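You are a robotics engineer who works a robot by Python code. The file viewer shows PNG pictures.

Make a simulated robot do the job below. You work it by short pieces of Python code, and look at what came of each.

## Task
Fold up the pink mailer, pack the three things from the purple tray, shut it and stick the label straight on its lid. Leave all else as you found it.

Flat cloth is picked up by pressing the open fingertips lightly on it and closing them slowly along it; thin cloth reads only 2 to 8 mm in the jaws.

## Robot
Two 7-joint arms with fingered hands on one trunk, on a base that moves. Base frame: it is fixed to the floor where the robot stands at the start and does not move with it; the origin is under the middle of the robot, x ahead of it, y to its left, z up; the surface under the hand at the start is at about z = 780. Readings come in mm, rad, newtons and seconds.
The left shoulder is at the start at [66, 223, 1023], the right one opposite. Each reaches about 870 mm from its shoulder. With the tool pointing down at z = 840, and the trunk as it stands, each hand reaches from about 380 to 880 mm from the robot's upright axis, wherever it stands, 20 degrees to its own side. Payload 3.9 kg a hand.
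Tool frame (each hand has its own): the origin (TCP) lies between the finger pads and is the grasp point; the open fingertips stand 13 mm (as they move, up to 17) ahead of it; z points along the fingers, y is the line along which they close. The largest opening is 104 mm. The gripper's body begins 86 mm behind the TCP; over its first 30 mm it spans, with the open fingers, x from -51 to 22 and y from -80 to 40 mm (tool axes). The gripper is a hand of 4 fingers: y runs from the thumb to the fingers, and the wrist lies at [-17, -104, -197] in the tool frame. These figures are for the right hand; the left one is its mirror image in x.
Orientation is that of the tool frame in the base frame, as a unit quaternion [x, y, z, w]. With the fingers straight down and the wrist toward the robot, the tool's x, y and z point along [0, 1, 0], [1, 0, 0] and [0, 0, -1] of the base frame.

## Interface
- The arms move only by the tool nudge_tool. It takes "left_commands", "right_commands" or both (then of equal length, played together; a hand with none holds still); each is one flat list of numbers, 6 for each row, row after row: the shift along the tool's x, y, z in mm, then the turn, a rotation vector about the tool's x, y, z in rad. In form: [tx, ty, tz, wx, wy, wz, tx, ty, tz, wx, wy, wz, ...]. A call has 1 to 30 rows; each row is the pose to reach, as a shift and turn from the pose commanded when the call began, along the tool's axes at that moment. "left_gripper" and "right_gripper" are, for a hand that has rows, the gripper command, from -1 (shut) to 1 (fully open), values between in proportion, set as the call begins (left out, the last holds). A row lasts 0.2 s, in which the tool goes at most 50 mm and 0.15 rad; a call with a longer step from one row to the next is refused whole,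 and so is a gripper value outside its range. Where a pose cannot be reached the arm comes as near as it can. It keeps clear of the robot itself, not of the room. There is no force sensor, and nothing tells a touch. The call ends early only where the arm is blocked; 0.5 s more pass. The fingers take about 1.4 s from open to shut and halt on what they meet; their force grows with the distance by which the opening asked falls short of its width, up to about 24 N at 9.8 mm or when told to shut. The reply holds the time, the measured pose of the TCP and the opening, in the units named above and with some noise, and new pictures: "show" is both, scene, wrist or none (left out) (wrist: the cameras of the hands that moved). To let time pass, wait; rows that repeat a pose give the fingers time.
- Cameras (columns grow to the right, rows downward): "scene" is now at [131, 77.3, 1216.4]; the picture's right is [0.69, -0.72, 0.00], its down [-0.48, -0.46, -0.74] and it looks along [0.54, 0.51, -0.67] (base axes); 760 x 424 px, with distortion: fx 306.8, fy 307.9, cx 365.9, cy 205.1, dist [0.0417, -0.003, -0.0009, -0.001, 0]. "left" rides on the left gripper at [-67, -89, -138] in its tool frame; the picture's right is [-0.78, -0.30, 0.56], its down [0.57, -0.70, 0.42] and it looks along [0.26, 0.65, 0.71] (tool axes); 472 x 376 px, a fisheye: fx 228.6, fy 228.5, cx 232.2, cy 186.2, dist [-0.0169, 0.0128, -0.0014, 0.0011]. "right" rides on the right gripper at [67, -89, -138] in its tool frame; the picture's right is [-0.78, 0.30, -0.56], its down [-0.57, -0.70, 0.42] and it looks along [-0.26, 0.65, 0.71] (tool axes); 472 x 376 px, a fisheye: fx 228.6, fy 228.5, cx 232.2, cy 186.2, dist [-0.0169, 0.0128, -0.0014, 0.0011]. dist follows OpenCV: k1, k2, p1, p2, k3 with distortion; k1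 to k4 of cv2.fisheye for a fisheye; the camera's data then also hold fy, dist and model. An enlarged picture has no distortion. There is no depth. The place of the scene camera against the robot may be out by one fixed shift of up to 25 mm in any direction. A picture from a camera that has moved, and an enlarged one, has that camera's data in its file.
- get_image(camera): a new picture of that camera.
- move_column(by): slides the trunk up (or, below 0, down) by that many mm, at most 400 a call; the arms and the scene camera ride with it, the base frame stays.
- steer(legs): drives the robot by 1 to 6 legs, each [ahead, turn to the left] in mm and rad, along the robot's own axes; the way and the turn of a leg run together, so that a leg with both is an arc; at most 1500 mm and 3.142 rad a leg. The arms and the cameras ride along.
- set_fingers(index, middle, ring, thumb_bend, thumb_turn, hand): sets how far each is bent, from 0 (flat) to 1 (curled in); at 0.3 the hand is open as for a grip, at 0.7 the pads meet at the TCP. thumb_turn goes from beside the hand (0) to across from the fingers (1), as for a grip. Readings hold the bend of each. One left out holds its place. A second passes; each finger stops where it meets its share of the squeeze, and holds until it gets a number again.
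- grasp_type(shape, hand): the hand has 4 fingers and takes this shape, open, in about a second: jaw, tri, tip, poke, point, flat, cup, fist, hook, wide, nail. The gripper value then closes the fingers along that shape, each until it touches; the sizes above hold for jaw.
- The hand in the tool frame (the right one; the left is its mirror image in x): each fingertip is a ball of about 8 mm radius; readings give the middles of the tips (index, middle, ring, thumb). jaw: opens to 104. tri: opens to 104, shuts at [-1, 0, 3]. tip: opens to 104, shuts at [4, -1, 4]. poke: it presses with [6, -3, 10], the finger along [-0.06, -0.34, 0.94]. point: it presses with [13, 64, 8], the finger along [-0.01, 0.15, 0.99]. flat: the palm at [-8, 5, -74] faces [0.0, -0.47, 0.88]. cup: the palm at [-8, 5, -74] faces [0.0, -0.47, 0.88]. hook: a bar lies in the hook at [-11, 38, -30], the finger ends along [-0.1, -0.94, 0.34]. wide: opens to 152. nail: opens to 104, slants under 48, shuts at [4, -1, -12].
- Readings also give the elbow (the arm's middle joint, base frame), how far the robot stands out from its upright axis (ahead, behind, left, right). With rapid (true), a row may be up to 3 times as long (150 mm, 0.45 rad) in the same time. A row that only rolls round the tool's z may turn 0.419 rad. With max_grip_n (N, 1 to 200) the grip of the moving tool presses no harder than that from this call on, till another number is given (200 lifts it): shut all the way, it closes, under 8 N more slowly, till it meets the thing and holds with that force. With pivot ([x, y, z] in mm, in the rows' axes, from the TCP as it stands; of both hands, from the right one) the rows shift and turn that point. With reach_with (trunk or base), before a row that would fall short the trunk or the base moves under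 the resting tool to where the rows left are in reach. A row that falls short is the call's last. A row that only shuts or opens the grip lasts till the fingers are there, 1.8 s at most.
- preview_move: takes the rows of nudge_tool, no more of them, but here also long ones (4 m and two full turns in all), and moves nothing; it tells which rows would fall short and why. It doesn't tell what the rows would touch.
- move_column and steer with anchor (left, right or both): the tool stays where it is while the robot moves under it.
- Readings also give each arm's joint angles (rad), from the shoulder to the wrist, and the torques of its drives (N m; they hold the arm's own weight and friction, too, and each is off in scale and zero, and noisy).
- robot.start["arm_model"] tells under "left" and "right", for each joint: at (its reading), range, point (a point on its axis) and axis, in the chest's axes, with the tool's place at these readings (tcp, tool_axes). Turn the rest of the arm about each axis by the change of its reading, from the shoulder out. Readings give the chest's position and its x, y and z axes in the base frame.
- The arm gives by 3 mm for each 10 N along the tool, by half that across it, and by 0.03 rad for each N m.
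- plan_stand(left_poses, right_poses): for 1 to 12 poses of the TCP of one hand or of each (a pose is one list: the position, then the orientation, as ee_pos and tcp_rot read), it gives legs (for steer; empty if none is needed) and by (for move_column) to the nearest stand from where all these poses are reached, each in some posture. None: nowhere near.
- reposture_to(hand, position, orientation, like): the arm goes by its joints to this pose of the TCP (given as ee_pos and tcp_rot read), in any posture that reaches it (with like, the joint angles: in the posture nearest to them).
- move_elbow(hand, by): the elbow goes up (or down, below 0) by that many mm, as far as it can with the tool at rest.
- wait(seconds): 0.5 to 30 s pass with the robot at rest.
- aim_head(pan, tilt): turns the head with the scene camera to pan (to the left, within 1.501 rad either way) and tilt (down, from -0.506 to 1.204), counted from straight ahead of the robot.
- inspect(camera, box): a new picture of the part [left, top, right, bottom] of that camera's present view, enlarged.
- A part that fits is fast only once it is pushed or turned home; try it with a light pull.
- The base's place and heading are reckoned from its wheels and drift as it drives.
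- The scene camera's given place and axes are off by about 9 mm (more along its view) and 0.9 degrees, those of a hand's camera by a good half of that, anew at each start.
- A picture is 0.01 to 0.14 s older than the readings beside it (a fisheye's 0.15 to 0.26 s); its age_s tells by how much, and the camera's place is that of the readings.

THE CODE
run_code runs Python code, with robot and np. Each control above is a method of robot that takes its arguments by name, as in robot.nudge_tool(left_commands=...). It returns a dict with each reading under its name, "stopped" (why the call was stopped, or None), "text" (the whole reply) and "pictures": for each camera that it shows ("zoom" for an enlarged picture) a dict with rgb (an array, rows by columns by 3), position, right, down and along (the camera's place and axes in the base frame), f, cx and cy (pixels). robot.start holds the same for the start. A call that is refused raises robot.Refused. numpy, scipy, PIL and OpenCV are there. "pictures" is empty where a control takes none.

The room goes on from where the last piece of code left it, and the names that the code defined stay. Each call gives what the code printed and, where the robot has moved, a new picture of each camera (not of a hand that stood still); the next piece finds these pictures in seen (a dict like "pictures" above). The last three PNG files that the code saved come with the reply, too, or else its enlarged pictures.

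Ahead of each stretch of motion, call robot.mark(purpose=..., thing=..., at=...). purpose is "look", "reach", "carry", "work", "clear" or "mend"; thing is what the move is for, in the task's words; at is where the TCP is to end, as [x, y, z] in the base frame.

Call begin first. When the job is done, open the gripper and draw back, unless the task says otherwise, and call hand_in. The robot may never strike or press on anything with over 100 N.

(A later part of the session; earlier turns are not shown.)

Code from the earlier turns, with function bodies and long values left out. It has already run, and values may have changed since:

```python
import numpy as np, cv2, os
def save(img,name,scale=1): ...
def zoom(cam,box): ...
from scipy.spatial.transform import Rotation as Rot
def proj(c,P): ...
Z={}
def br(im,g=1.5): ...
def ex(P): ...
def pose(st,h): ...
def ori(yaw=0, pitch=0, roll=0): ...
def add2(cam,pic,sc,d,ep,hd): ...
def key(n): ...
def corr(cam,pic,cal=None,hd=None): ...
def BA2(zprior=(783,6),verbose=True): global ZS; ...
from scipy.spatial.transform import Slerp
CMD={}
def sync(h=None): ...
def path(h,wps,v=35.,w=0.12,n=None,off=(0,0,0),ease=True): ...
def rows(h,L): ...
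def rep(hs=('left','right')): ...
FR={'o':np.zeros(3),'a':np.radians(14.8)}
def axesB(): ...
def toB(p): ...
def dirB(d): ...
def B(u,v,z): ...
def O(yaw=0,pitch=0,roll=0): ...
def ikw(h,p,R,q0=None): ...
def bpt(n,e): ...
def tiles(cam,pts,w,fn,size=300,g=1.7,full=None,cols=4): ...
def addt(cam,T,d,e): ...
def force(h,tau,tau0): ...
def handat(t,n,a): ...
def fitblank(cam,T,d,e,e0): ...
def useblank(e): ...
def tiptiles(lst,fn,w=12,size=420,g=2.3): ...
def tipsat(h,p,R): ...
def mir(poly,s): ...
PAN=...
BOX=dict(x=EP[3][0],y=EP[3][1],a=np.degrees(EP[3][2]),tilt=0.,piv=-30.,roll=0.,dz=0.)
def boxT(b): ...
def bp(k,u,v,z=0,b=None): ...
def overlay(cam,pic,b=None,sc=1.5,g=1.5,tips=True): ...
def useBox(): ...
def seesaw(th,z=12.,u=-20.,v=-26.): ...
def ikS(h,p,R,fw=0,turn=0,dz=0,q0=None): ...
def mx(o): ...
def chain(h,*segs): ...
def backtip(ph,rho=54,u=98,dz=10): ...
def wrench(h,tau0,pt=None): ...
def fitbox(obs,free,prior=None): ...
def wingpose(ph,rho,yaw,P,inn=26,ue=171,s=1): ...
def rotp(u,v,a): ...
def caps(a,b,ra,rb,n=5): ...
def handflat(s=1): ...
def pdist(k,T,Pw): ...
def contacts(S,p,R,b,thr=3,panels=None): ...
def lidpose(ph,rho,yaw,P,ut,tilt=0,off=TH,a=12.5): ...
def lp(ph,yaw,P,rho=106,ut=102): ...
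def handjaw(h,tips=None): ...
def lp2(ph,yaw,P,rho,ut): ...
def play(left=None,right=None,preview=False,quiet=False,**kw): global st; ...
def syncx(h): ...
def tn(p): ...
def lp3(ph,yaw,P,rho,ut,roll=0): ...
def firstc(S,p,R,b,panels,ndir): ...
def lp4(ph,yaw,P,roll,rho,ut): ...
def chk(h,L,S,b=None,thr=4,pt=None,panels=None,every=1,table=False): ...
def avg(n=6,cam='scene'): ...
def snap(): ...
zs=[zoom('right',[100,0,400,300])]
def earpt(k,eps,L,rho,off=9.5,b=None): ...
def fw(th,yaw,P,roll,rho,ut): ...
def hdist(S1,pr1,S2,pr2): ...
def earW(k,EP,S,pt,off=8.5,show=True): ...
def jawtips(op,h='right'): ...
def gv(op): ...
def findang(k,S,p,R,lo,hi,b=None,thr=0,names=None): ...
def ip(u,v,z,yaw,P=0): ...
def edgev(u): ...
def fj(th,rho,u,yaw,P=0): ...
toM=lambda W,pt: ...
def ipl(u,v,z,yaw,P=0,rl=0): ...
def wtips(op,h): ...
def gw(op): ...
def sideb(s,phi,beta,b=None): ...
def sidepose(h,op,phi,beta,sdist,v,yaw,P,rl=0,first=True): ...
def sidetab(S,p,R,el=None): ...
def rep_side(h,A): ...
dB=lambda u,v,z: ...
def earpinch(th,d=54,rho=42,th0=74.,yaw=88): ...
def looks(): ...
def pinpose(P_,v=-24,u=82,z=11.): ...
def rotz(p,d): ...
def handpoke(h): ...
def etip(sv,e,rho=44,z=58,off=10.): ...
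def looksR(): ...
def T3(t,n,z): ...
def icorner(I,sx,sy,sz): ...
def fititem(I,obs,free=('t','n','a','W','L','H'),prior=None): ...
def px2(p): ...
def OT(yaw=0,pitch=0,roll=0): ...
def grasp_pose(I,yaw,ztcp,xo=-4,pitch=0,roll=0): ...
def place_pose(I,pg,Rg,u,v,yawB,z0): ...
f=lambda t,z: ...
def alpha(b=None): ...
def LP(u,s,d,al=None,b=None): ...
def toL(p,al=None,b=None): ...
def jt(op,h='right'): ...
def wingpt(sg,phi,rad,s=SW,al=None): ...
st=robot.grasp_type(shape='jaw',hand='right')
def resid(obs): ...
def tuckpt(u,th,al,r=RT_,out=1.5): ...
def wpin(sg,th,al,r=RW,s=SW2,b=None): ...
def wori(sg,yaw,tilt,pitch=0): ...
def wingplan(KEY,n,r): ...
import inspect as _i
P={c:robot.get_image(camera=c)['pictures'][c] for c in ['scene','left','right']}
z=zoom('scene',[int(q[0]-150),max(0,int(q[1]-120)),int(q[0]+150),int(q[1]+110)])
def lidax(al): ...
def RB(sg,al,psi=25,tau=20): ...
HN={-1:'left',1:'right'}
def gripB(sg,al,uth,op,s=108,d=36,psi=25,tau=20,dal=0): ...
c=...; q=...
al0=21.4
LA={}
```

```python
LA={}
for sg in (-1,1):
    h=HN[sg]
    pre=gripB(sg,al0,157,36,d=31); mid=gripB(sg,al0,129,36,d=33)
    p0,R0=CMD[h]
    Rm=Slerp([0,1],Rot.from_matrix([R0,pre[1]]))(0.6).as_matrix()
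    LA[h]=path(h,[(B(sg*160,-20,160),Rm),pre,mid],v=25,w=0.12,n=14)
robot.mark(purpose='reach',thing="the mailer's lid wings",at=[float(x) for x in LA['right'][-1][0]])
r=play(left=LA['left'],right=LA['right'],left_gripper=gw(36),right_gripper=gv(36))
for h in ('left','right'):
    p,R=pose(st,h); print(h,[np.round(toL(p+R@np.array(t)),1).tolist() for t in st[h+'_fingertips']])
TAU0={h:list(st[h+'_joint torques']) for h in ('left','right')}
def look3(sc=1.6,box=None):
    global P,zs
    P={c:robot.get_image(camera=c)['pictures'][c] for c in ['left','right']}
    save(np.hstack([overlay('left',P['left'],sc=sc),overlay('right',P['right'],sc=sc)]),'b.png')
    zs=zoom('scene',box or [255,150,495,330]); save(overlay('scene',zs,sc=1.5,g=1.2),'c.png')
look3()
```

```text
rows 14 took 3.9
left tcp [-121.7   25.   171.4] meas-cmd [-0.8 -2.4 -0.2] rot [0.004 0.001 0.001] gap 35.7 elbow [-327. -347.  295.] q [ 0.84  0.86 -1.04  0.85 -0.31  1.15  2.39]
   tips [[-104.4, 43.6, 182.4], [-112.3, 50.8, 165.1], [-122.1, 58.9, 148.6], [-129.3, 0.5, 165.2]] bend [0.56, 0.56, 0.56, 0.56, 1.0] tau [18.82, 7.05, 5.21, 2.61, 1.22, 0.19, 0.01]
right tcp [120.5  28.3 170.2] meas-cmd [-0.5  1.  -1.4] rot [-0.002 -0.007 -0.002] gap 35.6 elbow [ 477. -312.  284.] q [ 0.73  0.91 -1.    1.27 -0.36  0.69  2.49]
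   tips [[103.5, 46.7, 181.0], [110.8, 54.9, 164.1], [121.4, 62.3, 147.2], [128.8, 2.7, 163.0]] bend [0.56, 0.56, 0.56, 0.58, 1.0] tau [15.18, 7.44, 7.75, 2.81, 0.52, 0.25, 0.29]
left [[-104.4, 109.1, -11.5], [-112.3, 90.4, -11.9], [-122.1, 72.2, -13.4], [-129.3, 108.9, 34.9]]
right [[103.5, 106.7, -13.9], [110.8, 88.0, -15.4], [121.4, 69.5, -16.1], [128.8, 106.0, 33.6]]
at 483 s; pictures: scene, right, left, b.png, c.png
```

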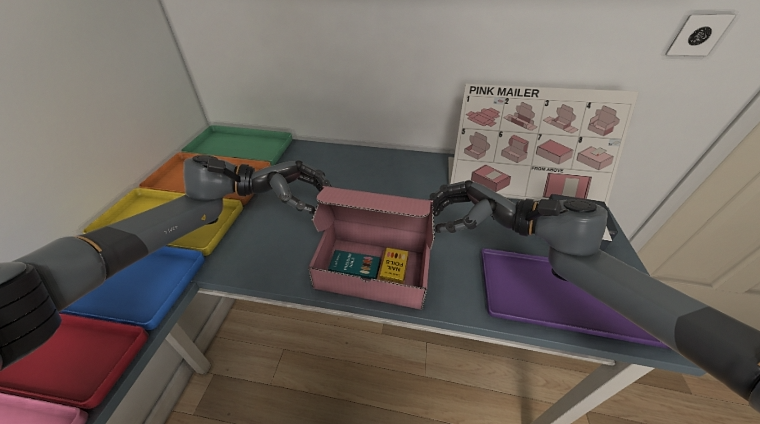

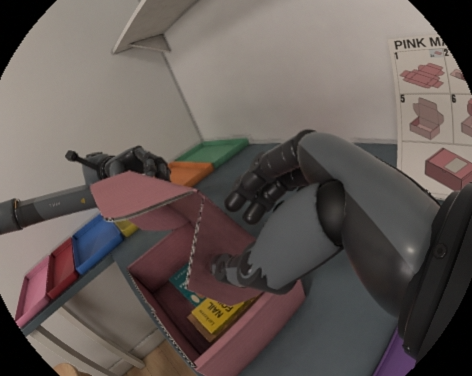

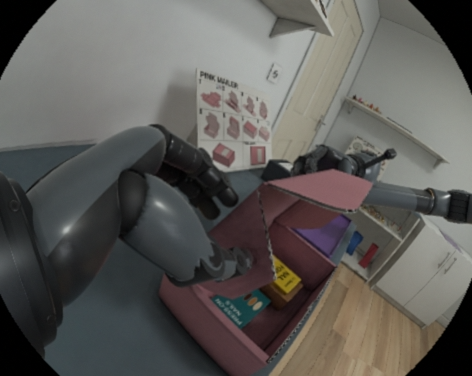

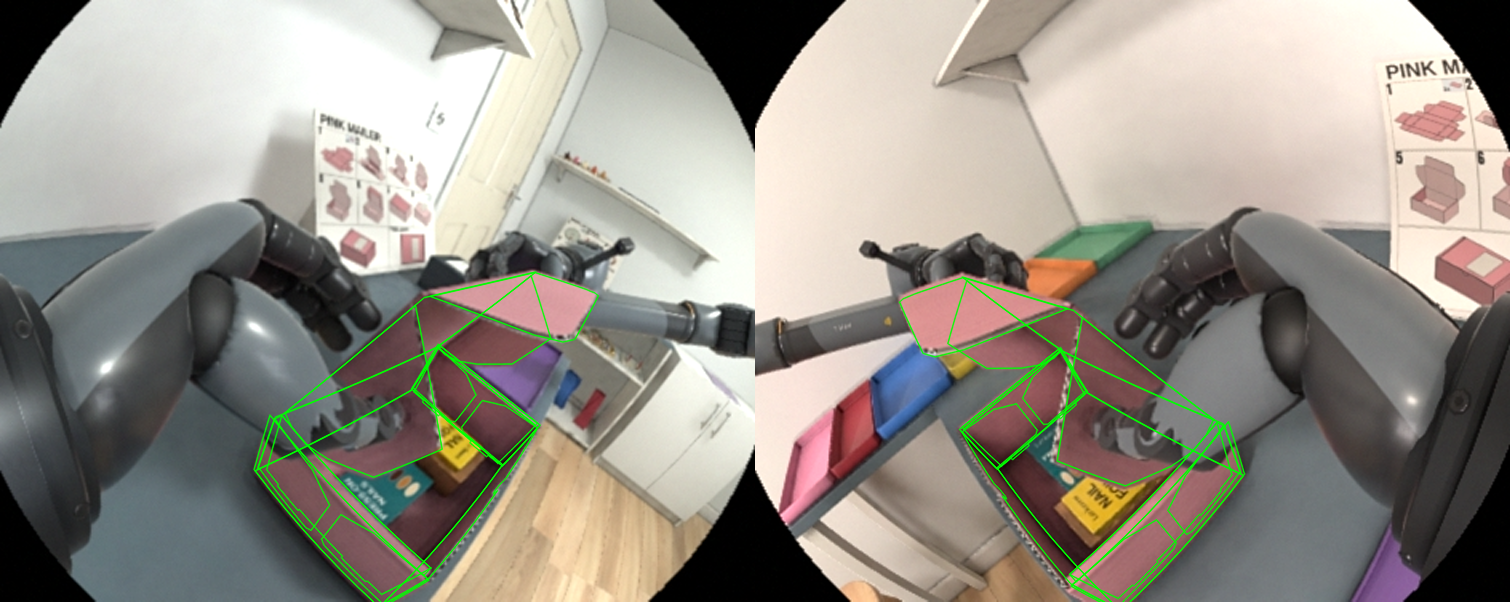

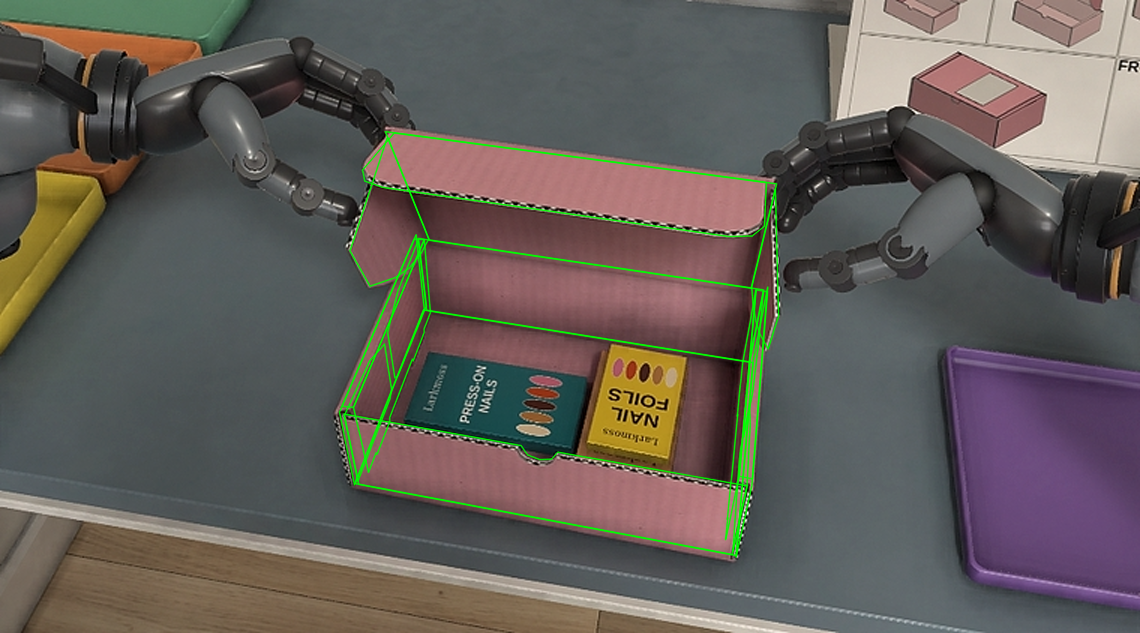

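```python
DD={-1:33.0,1:35.5}
LA={HN[sg]:path(HN[sg],[gripB(sg,al0,109,36,d=DD[sg],s=108+(1.5 if sg>0 else 0))],n=4) for sg in (-1,1)}
robot.mark(purpose='work',thing="the mailer's lid wings",at=[float(x) for x in LA['right'][-1][0]])
r=play(left=LA['left'],right=LA['right'])
def tipsL(al=None):
    for h in ('left','right'):
        p,R=pose(st,h); print(h,[np.round(toL(p+R@np.array(t),al),1).tolist() for t in st[h+'_fingertips']],'F',wrench(h,TAU0[h]))
tipsL()
BOX['wL']=BOX['wR']=96
look3()
```

```text
rows 4 took 1.3
left tcp [-101.7   25.2  171.2] meas-cmd [-0.7 -2.1 -0.4] rot [ 0.004 -0.     0.   ] gap 36.1 elbow [-324. -344.  291.] q [ 0.84  0.85 -1.03  0.91 -0.32  1.09  2.4 ]
   tips [[-84.3, 43.8, 182.2], [-92.3, 51.0, 164.9], [-102.0, 59.1, 148.5], [-109.9, 0.6, 163.4]] bend [0.56, 0.56, 0.56, 0.56, 1.0] tau [19.19, 5.48, 5.02, 3.76, 1.14, 0.19, 0.01]
right tcp [100.2  25.2 170.7] meas-cmd [-0.7  0.7 -1.4] rot [ 0.002 -0.007 -0.001] gap 37.2 elbow [ 473. -307.  280.] q [ 0.75  0.89 -1.01  1.29 -0.38  0.65  2.5 ]
   tips [[83.2, 43.5, 181.6], [90.5, 51.8, 164.7], [101.1, 59.3, 147.8], [108.6, -0.4, 163.4]] bend [0.56, 0.56, 0.56, 0.56, 1.0] tau [14.91, 4.94, 8.34, 4.44, 0.43, 0.26, 0.13]
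left [[-84.3, 108.9, -11.6], [-92.3, 90.2, -12.1], [-102.0, 71.9, -13.6], [-109.9, 107.2, 35.5]] F [ 2.9  0.2 -0.1]
right [[83.2, 108.4, -11.2], [90.5, 89.7, -12.7], [101.1, 71.2, -13.4], [108.6, 107.5, 36.4]] F [-4.  -0.3 -0. ]
at 484 s; pictures: scene, right, left, b.png, c.png
```

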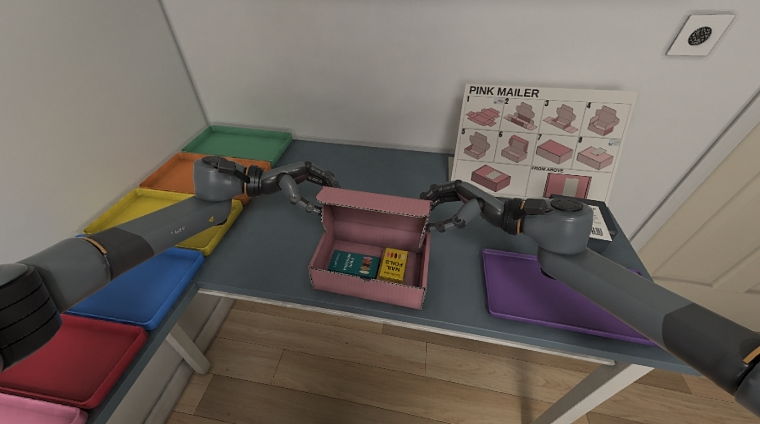

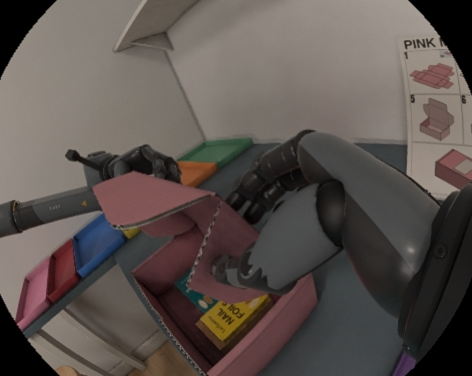

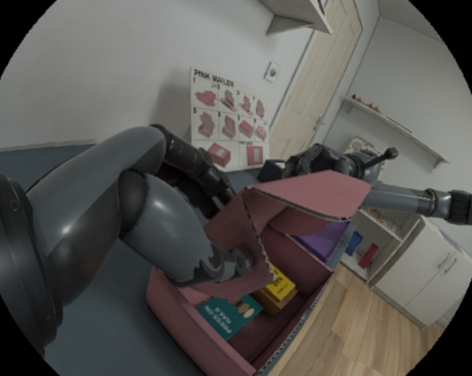

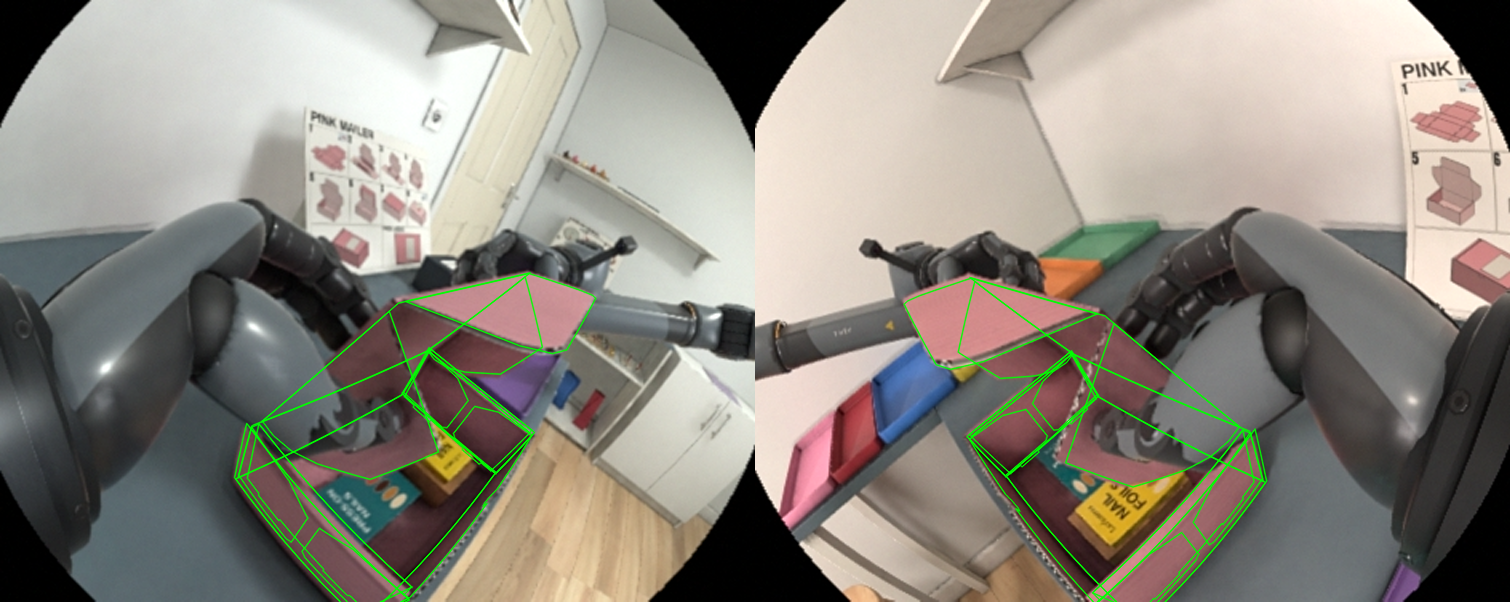

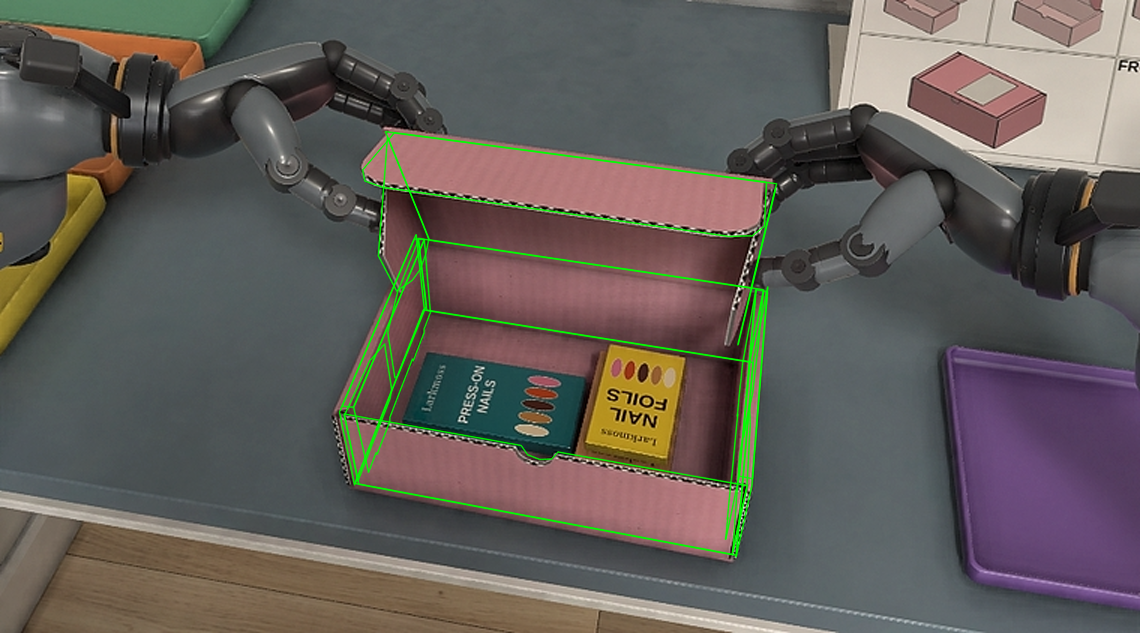

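```python
def swingB(a0,a1,n,uth=109.5):
    als=np.linspace(a0,a1,n+1)[1:]
    return {HN[sg]:[gripB(sg,a,uth,36,d=DD[sg],s=108+(1.5 if sg>0 else 0)) for a in als] for sg in (-1,1)}
LA=swingB(al0,42,7)
robot.mark(purpose='work',thing="the mailer's lid",at=[float(x) for x in LA['right'][-1][0]])
r=play(left=LA['left'],right=LA['right'])
BOX['lid']=42+90-BOX['Bk']; BOX['wL']=BOX['wR']=99
tipsL()
look3()
```

```text
rows 7 took 1.9
left tcp [-102.4   -5.5  148.7] meas-cmd [-1.  -2.3 -0.9] rot [-0.002  0.    -0.004] gap 35.9 elbow [-342. -390.  257.] q [ 0.62  0.87 -0.86  1.1  -0.31  1.01  2.  ]
   tips [[-85.0, 8.1, 165.4], [-92.9, 20.9, 151.8], [-102.5, 34.2, 139.1], [-110.0, -26.5, 133.9]] bend [0.56, 0.56, 0.56, 0.56, 1.0] tau [16.97, 6.2, 5.2, 4.77, 0.76, 0.2, -0.02]
right tcp [101.8  -5.1 150. ] meas-cmd [0.4 0.9 1. ] rot [ 0.001 -0.004 -0.006] gap 33.4 elbow [ 477. -357.  230.] q [ 0.49  0.83 -0.8   1.43 -0.42  0.58  2.06]
   tips [[84.4, 9.0, 166.5], [92.2, 21.9, 153.7], [102.8, 34.8, 140.5], [109.1, -26.0, 135.0]] bend [0.55, 0.56, 0.56, 0.58, 1.0] tau [13.45, 4.64, 5.91, 4.49, 0.08, 0.54, 0.18]
left [[-85.0, 109.3, -11.4], [-92.9, 90.6, -11.7], [-102.5, 72.3, -13.2], [-110.0, 109.0, 35.4]] F [ 1.2 -4.6  0.3]
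right [[84.4, 109.5, -12.8], [92.2, 91.4, -13.8], [102.8, 72.9, -14.6], [109.1, 109.5, 34.4]] F [-4.6 -2.6 -2.3]
at 486 s; pictures: scene, right, left, b.png, c.png
```

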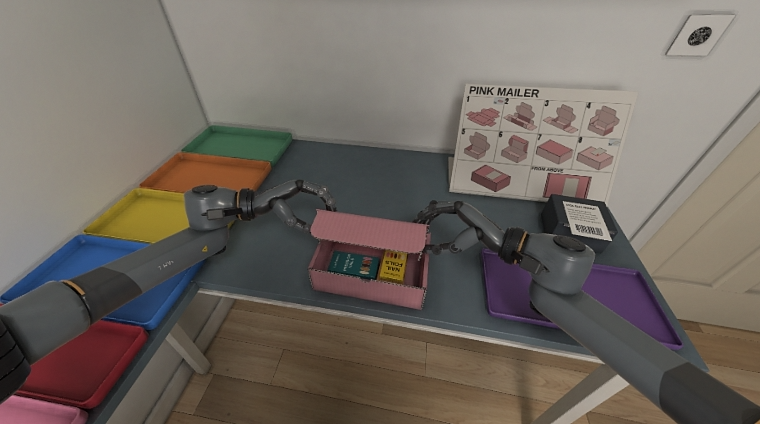

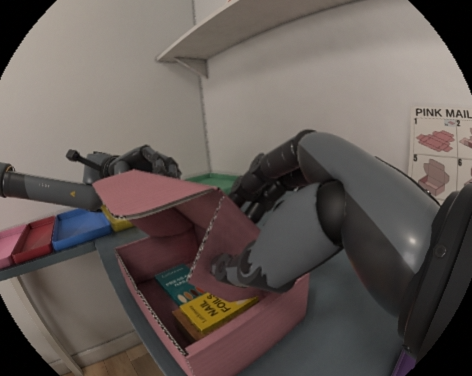

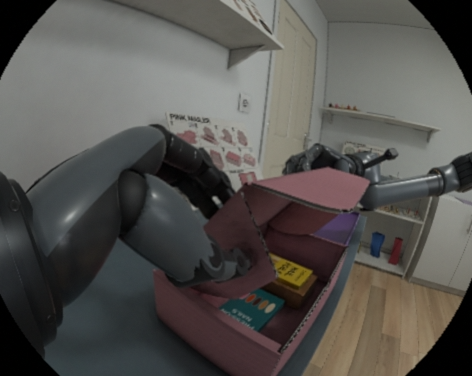

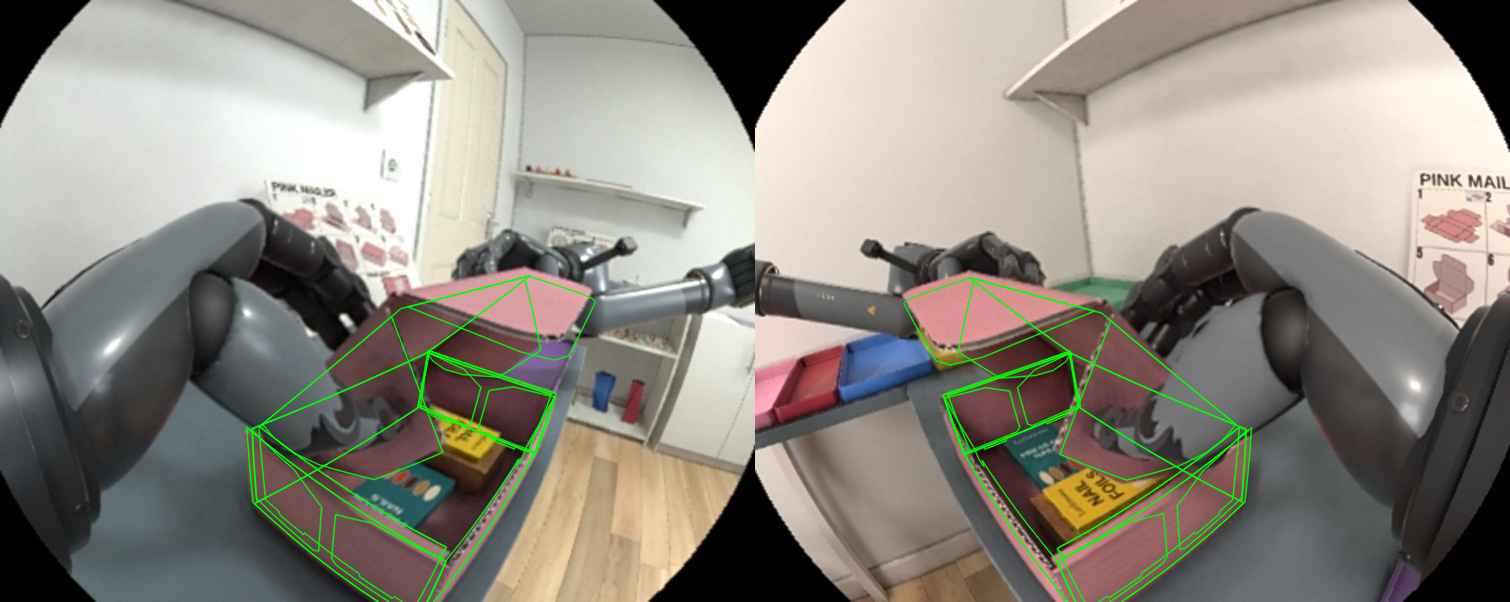

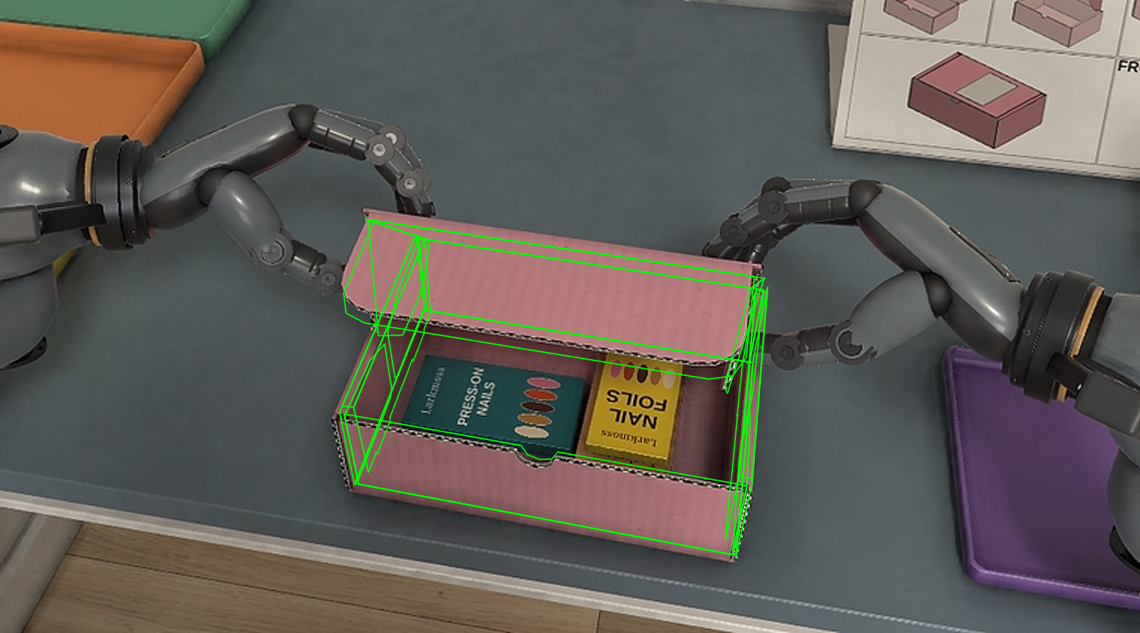

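```python
LA=swingB(42,62,7,uth=110.5)
robot.mark(purpose='work',thing="the mailer's lid",at=[float(x) for x in LA['right'][-1][0]])
r=play(left=LA['left'],right=LA['right'])
BOX['lid']=60+90-BOX['Bk']; BOX['wL']=BOX['wR']=98
tipsL()
look3()
```

```text
rows 7 took 2.0
left tcp [-104.1  -25.1  118.3] meas-cmd [-1.7 -1.5 -0.9] rot [-0.003 -0.     0.002] gap 36.3 elbow [-332. -418.  220.] q [ 0.47  0.8  -0.73  1.12 -0.3   1.06  1.57]
   tips [[-87.8, -18.1, 139.6], [-94.7, -1.3, 130.2], [-104.5, 15.5, 122.8], [-111.6, -39.8, 97.2]] bend [0.56, 0.56, 0.56, 0.56, 1.0] tau [16.0, 6.14, 4.86, 6.39, 0.76, 0.44, 0.12]
right tcp [103.1 -26.7 117.7] meas-cmd [ 0.7 -0.7  0. ] rot [ 0.    -0.001 -0.004] gap 33.0 elbow [ 458. -396.  186.] q [ 0.3   0.68 -0.64  1.42 -0.46  0.67  1.59]
   tips [[86.6, -19.2, 138.6], [93.9, -3.3, 129.0], [104.1, 11.5, 120.0], [109.9, -39.8, 97.3]] bend [0.56, 0.57, 0.59, 0.58, 1.0] tau [10.53, 4.17, 4.74, 5.03, -0.13, 0.41, 0.17]
left [[-87.8, 110.2, -9.2], [-94.7, 90.9, -9.4], [-104.5, 72.7, -11.4], [-111.6, 107.9, 38.4]] F [ 1.2 -9.2  2.1]
right [[86.6, 110.7, -7.7], [93.9, 92.1, -7.4], [104.1, 74.8, -7.0], [109.9, 107.8, 38.4]] F [-3.3 -8.1 -2.9]
at 488 s; pictures: scene, right, left, b.png, c.png
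```

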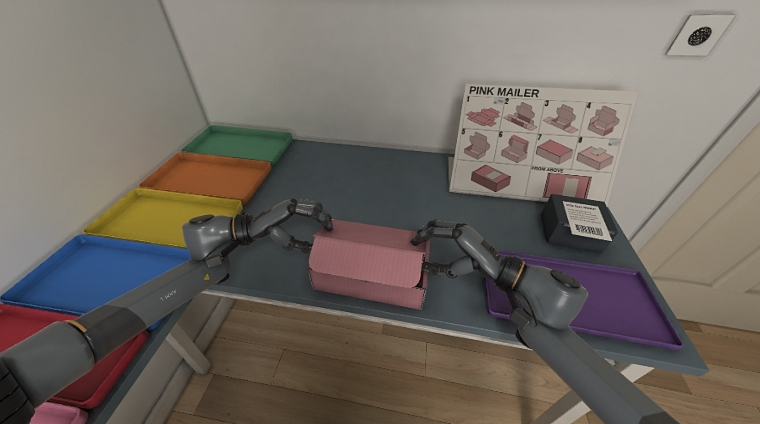

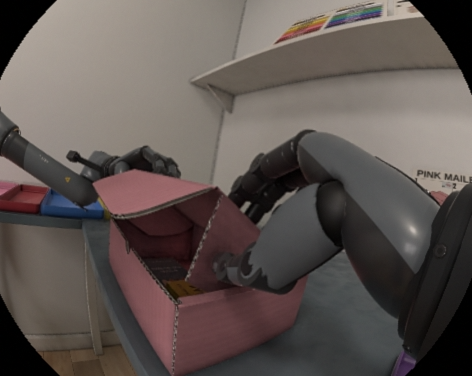

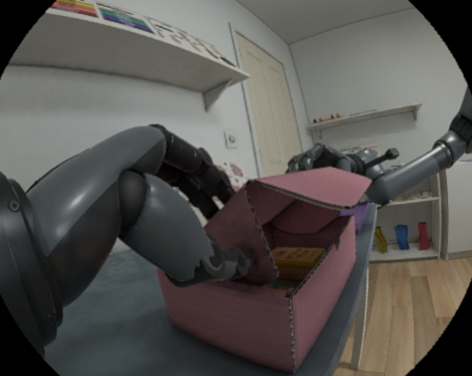

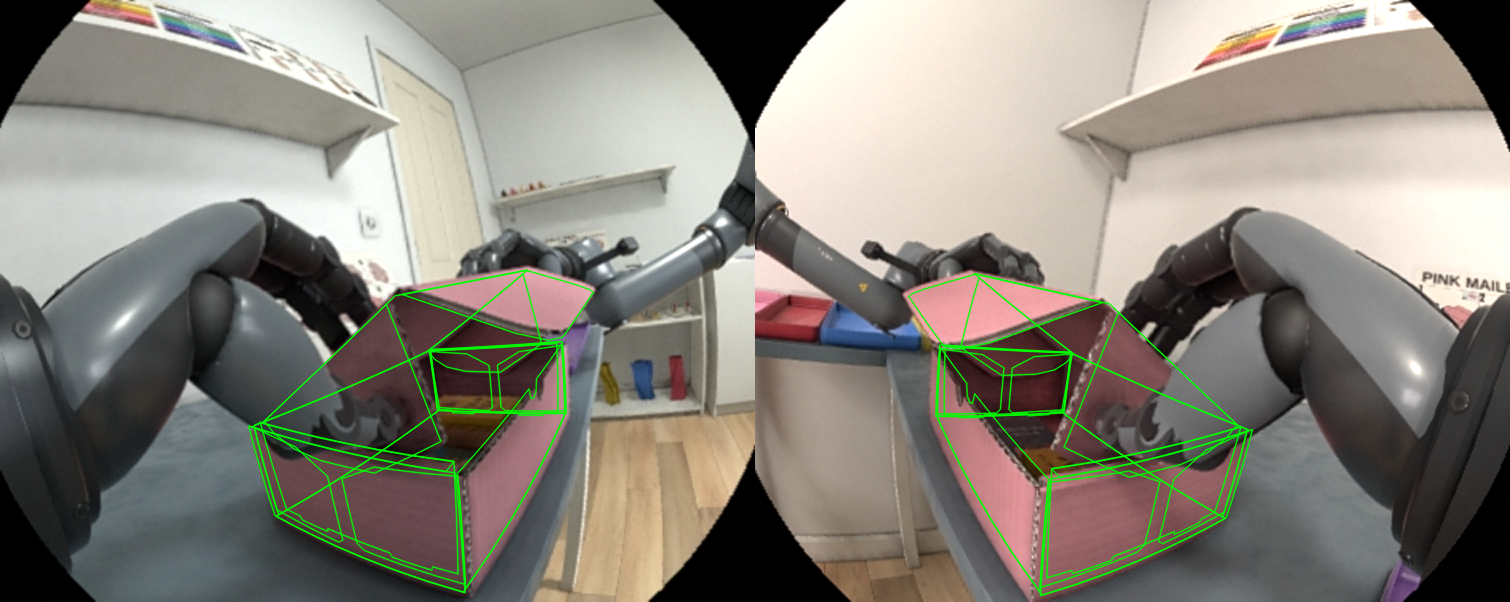

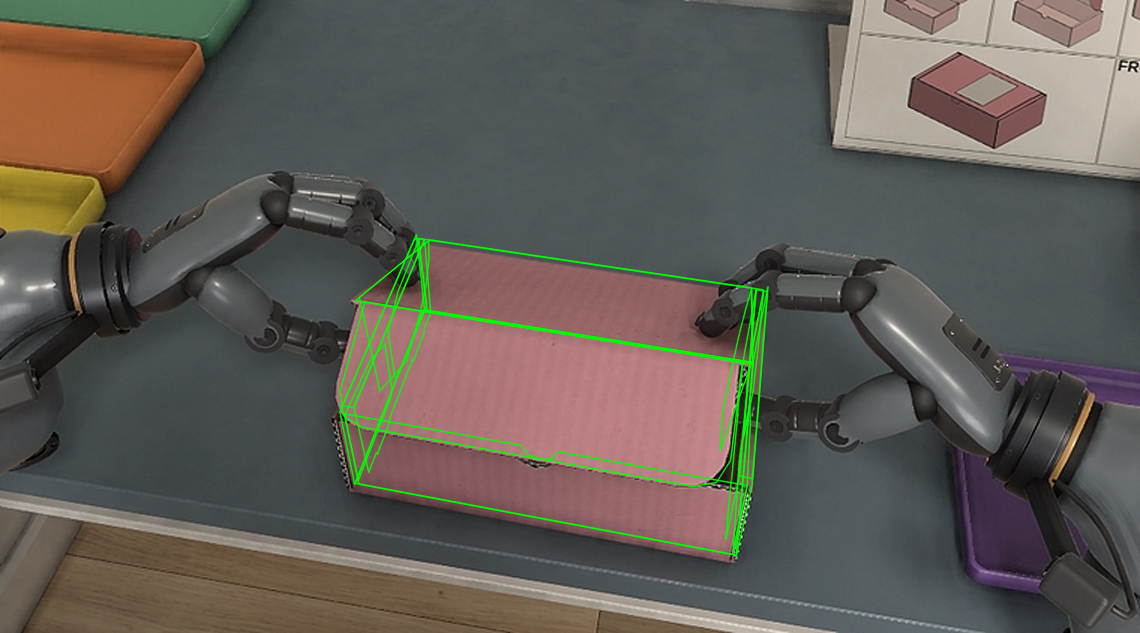

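```python
z1=zoom('scene',[295,200,445,320]); Z['c1']=z1
save(br(z1['rgb'],1.3),'a.png',2); print(z1['rgb'].shape)
```

```text
(422, 760, 3)
at 488 s; pictures: a.png
```

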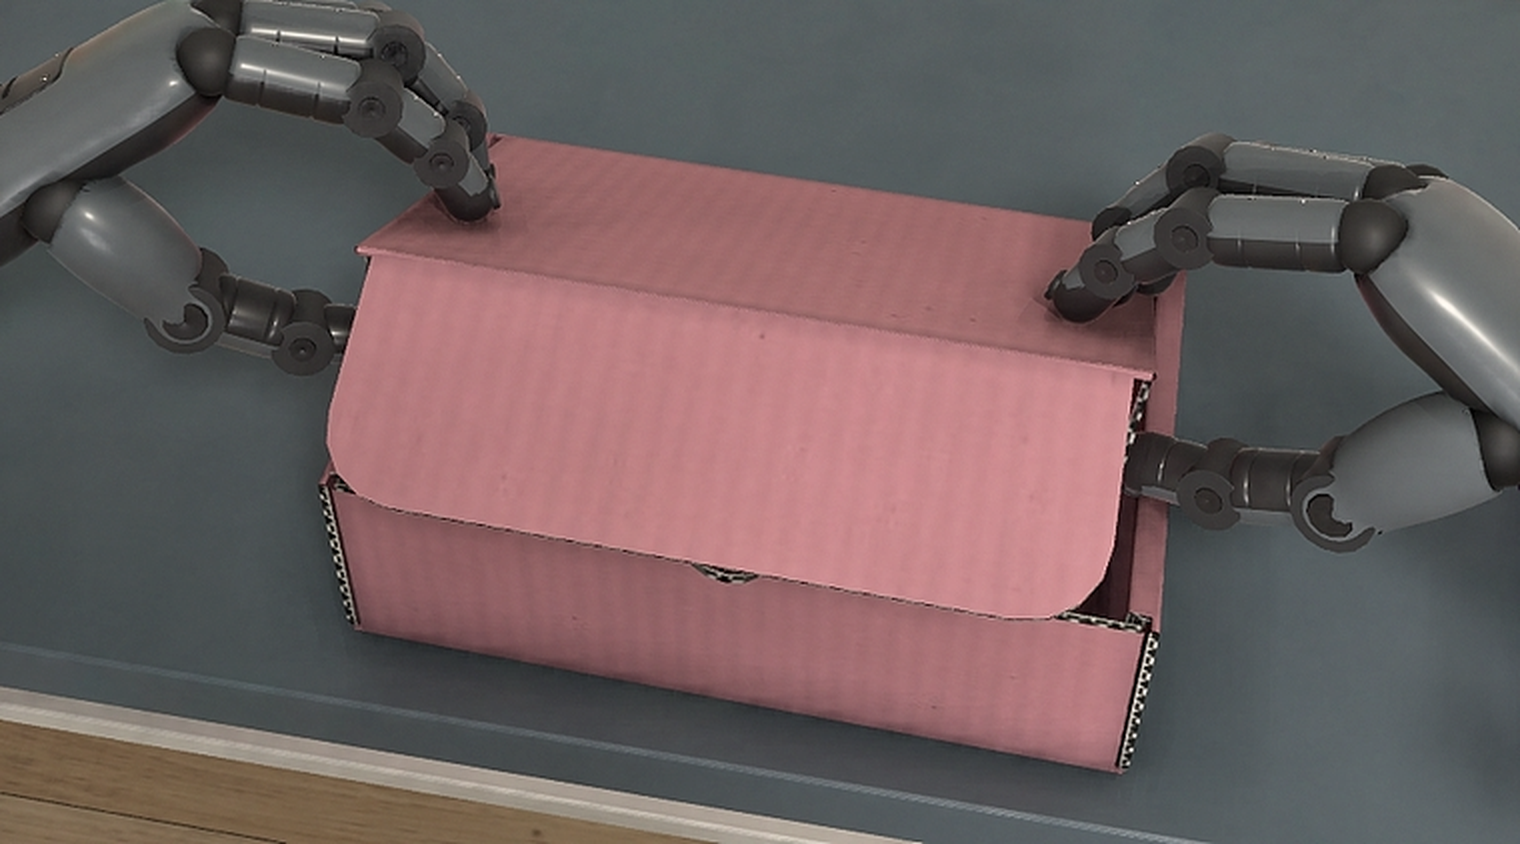

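```python
obs=[('scene',z1,2,{('F',-115.6,-74.3,-1.5):(358,630),('F',115.6,-74.3,-1.5):(1120,772),('F',-115.6,-146.4,-1.5):(334,489),('F',115.6,-146.4,-1.5):(1143,631),('lid',-107.8,292,-1.5):(357,248),('lid',107.8,292,-1.5):(1154,372),('lid',-107.8,148,-1.5):(499,135),('tuck',86,359,-1.5):(1030,619),('tuck',-86,359,-1.5):(388,508)})]
fitbox(obs,['x','y','a','lid','tuck']); resid(obs); print(alpha())
OLD=dict(FR); useBox()
print('front corners n',tn(bp('F',-115.6,-74.3)),tn(bp('F',115.6,-74.3)))
def mk(al,th,w=88):
    b=dict(BOX); b['lid']=al+90-b['Bk']; b['tuck']=th; b['wL']=b['wR']=w; return b
def tuckpose(al,th,r=47,sf=116,u=0,out=10.,fd=-9.7,op=None):
    """right hand: thumb on the tuck, fingers on the lid's back"""
    t=tuckpt(u,th,al,r,out); f=LP(u,sf,fd,al); d=dirB(f-t)
    if op is None:
        ops=np.linspace(20,100,161); op=ops[np.argmin([abs(np.linalg.norm((jt(o)[1]-jt(o)[3])[1:])-np.hypot(d[1],d[2])) for o in ops])]
    T=jt(op); e=T[1]-T[3]; pit=-np.degrees(np.arctan2(d[2],d[1])+np.arctan2(e[2],e[1]))
    R=O(0,pit); return t-R@T[3],R,op,pit
for al,th in [(56,53),(56,70),(56,85),(56,100),(56,110),(62,109),(68,108)]:
    p,R,op,pit=tuckpose(al,th); q,e,er,el=ikw('right',p,R)
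    c=contacts(handjaw('right',jt(op)),p,R,mk(al,th),6)
    print(al,th,np.round(toB(p)),op,round(pit),'e',round(e,1),np.round(q,2),np.round(toB(el)),{k:v[0] for k,v in c.items()},'tip',np.round(toB(tuckpt(0,th,al,67))[1:]))
for yaw,tilt in [(12,35),(0,35),(5,45),(20,35)]:
    R=wori(-1,yaw,tilt); T=jt(100,'left'); p=B(-20,75.8+1.5+9,55)-R@T[3]; q,e,er,el=ikw('left',p,R)
    c=contacts(handjaw('left',T),p,R,mk(56,53),15)
    print(yaw,tilt,np.round(toB(p)),'e',round(e,1),np.round(q,2),np.round(toB(el)),{k:v[0] for k,v in c.items()})
```

```text
{'x': 321.6, 'y': 390.7, 'a': 13.0, 'lid': 57.7, 'tuck': 74.6} origin in frame [-2.  -4.2] rms 0.98
scene {('F', -115.6, -74.3, -1.5): [3, 2], ('F', 115.6, -74.3, -1.5): [-7, -3], ('F', -115.6, -146.4, -1.5): [-3, 3], ('F', 115.6, -146.4, -1.5): [-1, 1], ('lid', -107.8, 292, -1.5): [-2, -3], ('lid', 107.8, 292, -1.5): [1, -4], ('lid', -107.8, 148, -1.5): [3, -4], ('tuck', 86, 359, -1.5): [4, 4], ('tuck', -86, 359, -1.5): [3, 3]}
58.907383887598655
front corners n [-413.997  339.275] [-182.896  332.506]
56 53 [ 24. -64. 152.] 60.0 0 e 0.0 [-0.12  0.06 -0.7   1.97 -0.69 -0.71  2.  ] [ 303. -532.  112.] {('index', 'lid'): 1.4, ('index', 'tuck'): 5.4, ('middle', 'tuck'): -9.2, ('middle', 'lid'): -10.0, ('ring', 'tuck'): -6.3, ('thumb', 'tuck'): -2.5, ('palm', 'tuck'): 1.4} tip [-110.  137.]
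56 70 [ 23. -62. 144.] 57.0 -11 e 0.0 [-0.25 -0.07 -0.59  1.82 -1.1  -0.33  2.2 ] [ 268. -567.  117.] {('index', 'lid'): -1.2, ('index', 'tuck'): 1.0, ('middle', 'tuck'): -10.0, ('middle', 'lid'): -9.5, ('ring', 'tuck'): -7.2, ('ring', 'wR'): 5.9, ('thumb', 'tuck'): -2.5, ('palm', 'tuck'): 2.0} tip [-102.  119.]
56 85 [ 22. -58. 138.] 53.0 -21 e 7.0 [-0.43 -0.4  -0.51  1.82 -0.26  0.01  0.96] [ 178. -601.  152.] {('index', 'tuck'): -2.7, ('index', 'lid'): -4.8, ('middle', 'tuck'): -8.2, ('middle', 'lid'): -7.5, ('ring', 'tuck'): -8.5, ('ring', 'wR'): 5.0, ('thumb', 'tuck'): -2.5, ('palm', 'tuck'): 2.9} tip [-90. 106.]
56 100 [ 20. -53. 132.] 48.0 -30 e 0.0 [-0.3  -0.19 -0.53  1.84  0.62  0.17  0.24] [ 234. -577.  125.] {('index', 'lid'): -9.0, ('index', 'tuck'): -6.3, ('middle', 'tuck'): -9.7, ('middle', 'lid'): -6.5, ('ring', 'tuck'): -10.1, ('ring', 'wR'): 1.8, ('thumb', 'tuck'): -2.5, ('palm', 'tuck'): 4.2} tip [-75.  97.]
56 110 [ 19. -49. 129.] 44.5 -37 e 0.0 [-0.15  0.01 -0.61  1.76  0.81  0.41  0.2 ] [ 289. -539.  112.] {('index', 'lid'): -9.6, ('index', 'tuck'): -8.5, ('middle', 'tuck'): -10.3, ('middle', 'lid'): -6.6, ('ring', 'tuck'): -10.8, ('ring', 'wR'): -1.1, ('thumb', 'tuck'): -2.5, ('palm', 'tuck'): 5.3, ('wrist', 'table'): np.float64(1.1)} tip [-64.  92.]
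62 109 [ 20. -54. 117.] 45.0 -43 e 0.0 [-0.07  0.1  -0.7   1.65  0.78  0.61  0.29] [ 312. -516.  112.] {('index', 'lid'): -9.6, ('index', 'tuck'): -8.2, ('middle', 'tuck'): -10.3, ('middle', 'lid'): -6.6, ('ring', 'tuck'): -10.8, ('ring', 'wR'): -0.8, ('thumb', 'tuck'): -2.5, ('palm', 'F'): 4.7, ('palm', 'tuck'): 5.1, ('palm', 'tR'): 4.4, ('wrist', 'table'): np.float64(-28.8)} tip [-66.  78.]
68 108 [ 20. -58. 103.] 45.0 -48 e 0.0 [ 0.01  0.13 -0.76  1.52  0.72  0.8   0.37] [ 319. -494.  113.] {('index', 'lid'): -9.6, ('index', 'tuck'): -8.1, ('middle', 'tuck'): -10.1, ('middle', 'lid'): -6.4, ('ring', 'F'): -2.9, ('ring', 'tuck'): -10.8, ('ring', 'eFR'): 1.0, ('ring', 'oR'): 0.7, ('ring', 'tR'): -6.3, ('ring', 'iR'): -4.6, ('ring', 'wR'): -0.2, ('thumb', 'F'): -1.3, ('thumb', 'tuck'): -2.5, ('palm', 'F'): -6.1, ('palm', 'tuck'): 5.1, ('palm', 'eFR'): -0.2, ('palm', 'oR'): 0.7, ('palm', 'tR'): 0.9, ('palm', 'iR'): 0.5, ('flange', 'table'): np.float64(-2.7), ('wrist', 'table'): np.float64(-58.6)} tip [-67.  64.]
12 35 [-11. 137.  83.] e 0.0 [ 0.91  0.47 -1.22  1.25 -0.19 -0.94  1.31] [-228. -301.  254.] {('thumb', 'lid'): -9.0, ('thumb', 'Bk'): -10.6, ('flange', 'lid'): 11.4, ('cam', 'lid'): -18.5, ('cam', 'tuck'): 7.3, ('cam', 'wR'): 13.3, ('wrist', 'lid'): -11.4, ('wrist', 'tuck'): -11.9}
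0 35 [ -1. 134.  83.] e 0.0 [ 0.91  0.56 -1.24  1.31 -0.18 -0.72  1.25] [-252. -306.  262.] {('thumb', 'lid'): -10.1, ('thumb', 'Bk'): -10.6, ('flange', 'lid'): 10.3, ('cam', 'lid'): -14.8, ('cam', 'tuck'): -6.4, ('wrist', 'lid'): -11.2, ('wrist', 'tuck'): -11.8}
5 45 [ -1. 136.  79.] e 0.0 [ 0.97  0.48 -1.3   1.24 -0.15 -0.91  1.16] [-225. -292.  266.] {('thumb', 'lid'): -8.7, ('thumb', 'Bk'): -11.2, ('flange', 'lid'): 9.6, ('cam', 'lid'): -7.9, ('cam', 'tuck'): 9.3, ('cam', 'wR'): 12.6, ('wrist', 'lid'): -13.0, ('wrist', 'tuck'): -13.5}
20 35 [-19. 138.  83.] e 0.0 [ 0.92  0.41 -1.2   1.19 -0.19 -1.07  1.34] [-209. -297.  251.] {('thumb', 'lid'): -8.1, ('thumb', 'Bk'): -9.8, ('flange', 'lid'): 13.0, ('cam', 'lid'): -10.6, ('cam', 'wR'): 2.6, ('wrist', 'lid'): -11.6, ('wrist', 'tuck'): -11.8}
at 488 s; pictures: none, as the robot has not moved
```

```python
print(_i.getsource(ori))
import types
mine={'P','c','q','z','f','op','p','R','sg','h','al','b','e','er','el','al0','LA','pre','mid','fin','p0','R0','Rm','m','L','r','TAU0','zs','DD','HN','z1','obs','OLD','th','pit','yaw','tilt','T','RB','mk','lidax','gripB','swingB','tipsL','look3','tuckpose'}
def names(co):
    s=set(co.co_names)
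    for k in co.co_consts:
        if isinstance(k,types.CodeType): s|=names(k)
    return s
import dis
def gl(co):
    s={i.argval for i in dis.get_instructions(co) if i.opname=='LOAD_GLOBAL'}
    for k in co.co_consts:
        if isinstance(k,types.CodeType): s|=gl(k)
    return s
for n_,f_ in list(globals().items()):
    if isinstance(f_,types.FunctionType) and f_.__globals__ is globals():
        u_=gl(f_.__code__)&mine
        if u_: print(n_,u_)
rep()
```

```text
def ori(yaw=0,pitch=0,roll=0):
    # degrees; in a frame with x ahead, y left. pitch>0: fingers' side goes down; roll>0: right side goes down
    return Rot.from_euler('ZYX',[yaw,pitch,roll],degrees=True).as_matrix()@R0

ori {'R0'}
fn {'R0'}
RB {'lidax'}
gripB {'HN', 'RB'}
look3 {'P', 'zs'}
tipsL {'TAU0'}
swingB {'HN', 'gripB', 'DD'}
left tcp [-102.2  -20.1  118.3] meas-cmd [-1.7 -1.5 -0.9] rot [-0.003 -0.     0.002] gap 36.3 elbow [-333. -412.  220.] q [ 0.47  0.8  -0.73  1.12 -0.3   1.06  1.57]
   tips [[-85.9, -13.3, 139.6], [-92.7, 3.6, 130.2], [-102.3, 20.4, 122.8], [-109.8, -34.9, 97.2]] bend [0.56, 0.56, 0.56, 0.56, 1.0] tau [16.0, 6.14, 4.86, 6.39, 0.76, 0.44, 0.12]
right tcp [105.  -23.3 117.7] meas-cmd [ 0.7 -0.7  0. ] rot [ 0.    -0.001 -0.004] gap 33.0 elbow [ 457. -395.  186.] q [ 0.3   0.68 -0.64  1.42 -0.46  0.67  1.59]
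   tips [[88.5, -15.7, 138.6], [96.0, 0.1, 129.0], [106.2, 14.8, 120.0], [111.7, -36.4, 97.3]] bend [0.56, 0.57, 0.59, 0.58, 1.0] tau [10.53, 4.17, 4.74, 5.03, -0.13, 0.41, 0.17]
at 488 s; pictures: none, as the robot has not moved
```

```python
R0=np.array([[0.,1,0],[1,0,0],[0,0,-1]])
BOX['tuck']=54
fitbox(obs,['x','y','a','lid']); resid(obs); useBox(); print(alpha())
zl=zoom('left',[140,140,400,376]); zr=zoom('right',[72,140,332,376])
print(zl['rgb'].shape)
save(overlay('left',zl,sc=2.2,g=1.8),'a.png'); save(overlay('right',zr,sc=2.2,g=1.8),'b.png')
```

```text
{'x': 322.1, 'y': 390.3, 'a': 13.2, 'lid': 58.1} origin in frame [0.5 0.4] rms 1.53
scene {('F', -115.6, -74.3, -1.5): [5, 2], ('F', 115.6, -74.3, -1.5): [-5, -4], ('F', -115.6, -146.4, -1.5): [-1, 3], ('F', 115.6, -146.4, -1.5): [2, -1], ('lid', -107.8, 292, -1.5): [0, 1], ('lid', 107.8, 292, -1.5): [3, -2], ('lid', -107.8, 148, -1.5): [4, -4], ('tuck', 86, 359, -1.5): [9, 3], ('tuck', -86, 359, -1.5): [-18, 0]}
59.309365159081665
(472, 472, 3)
at 488 s; pictures: a.png, b.png
```

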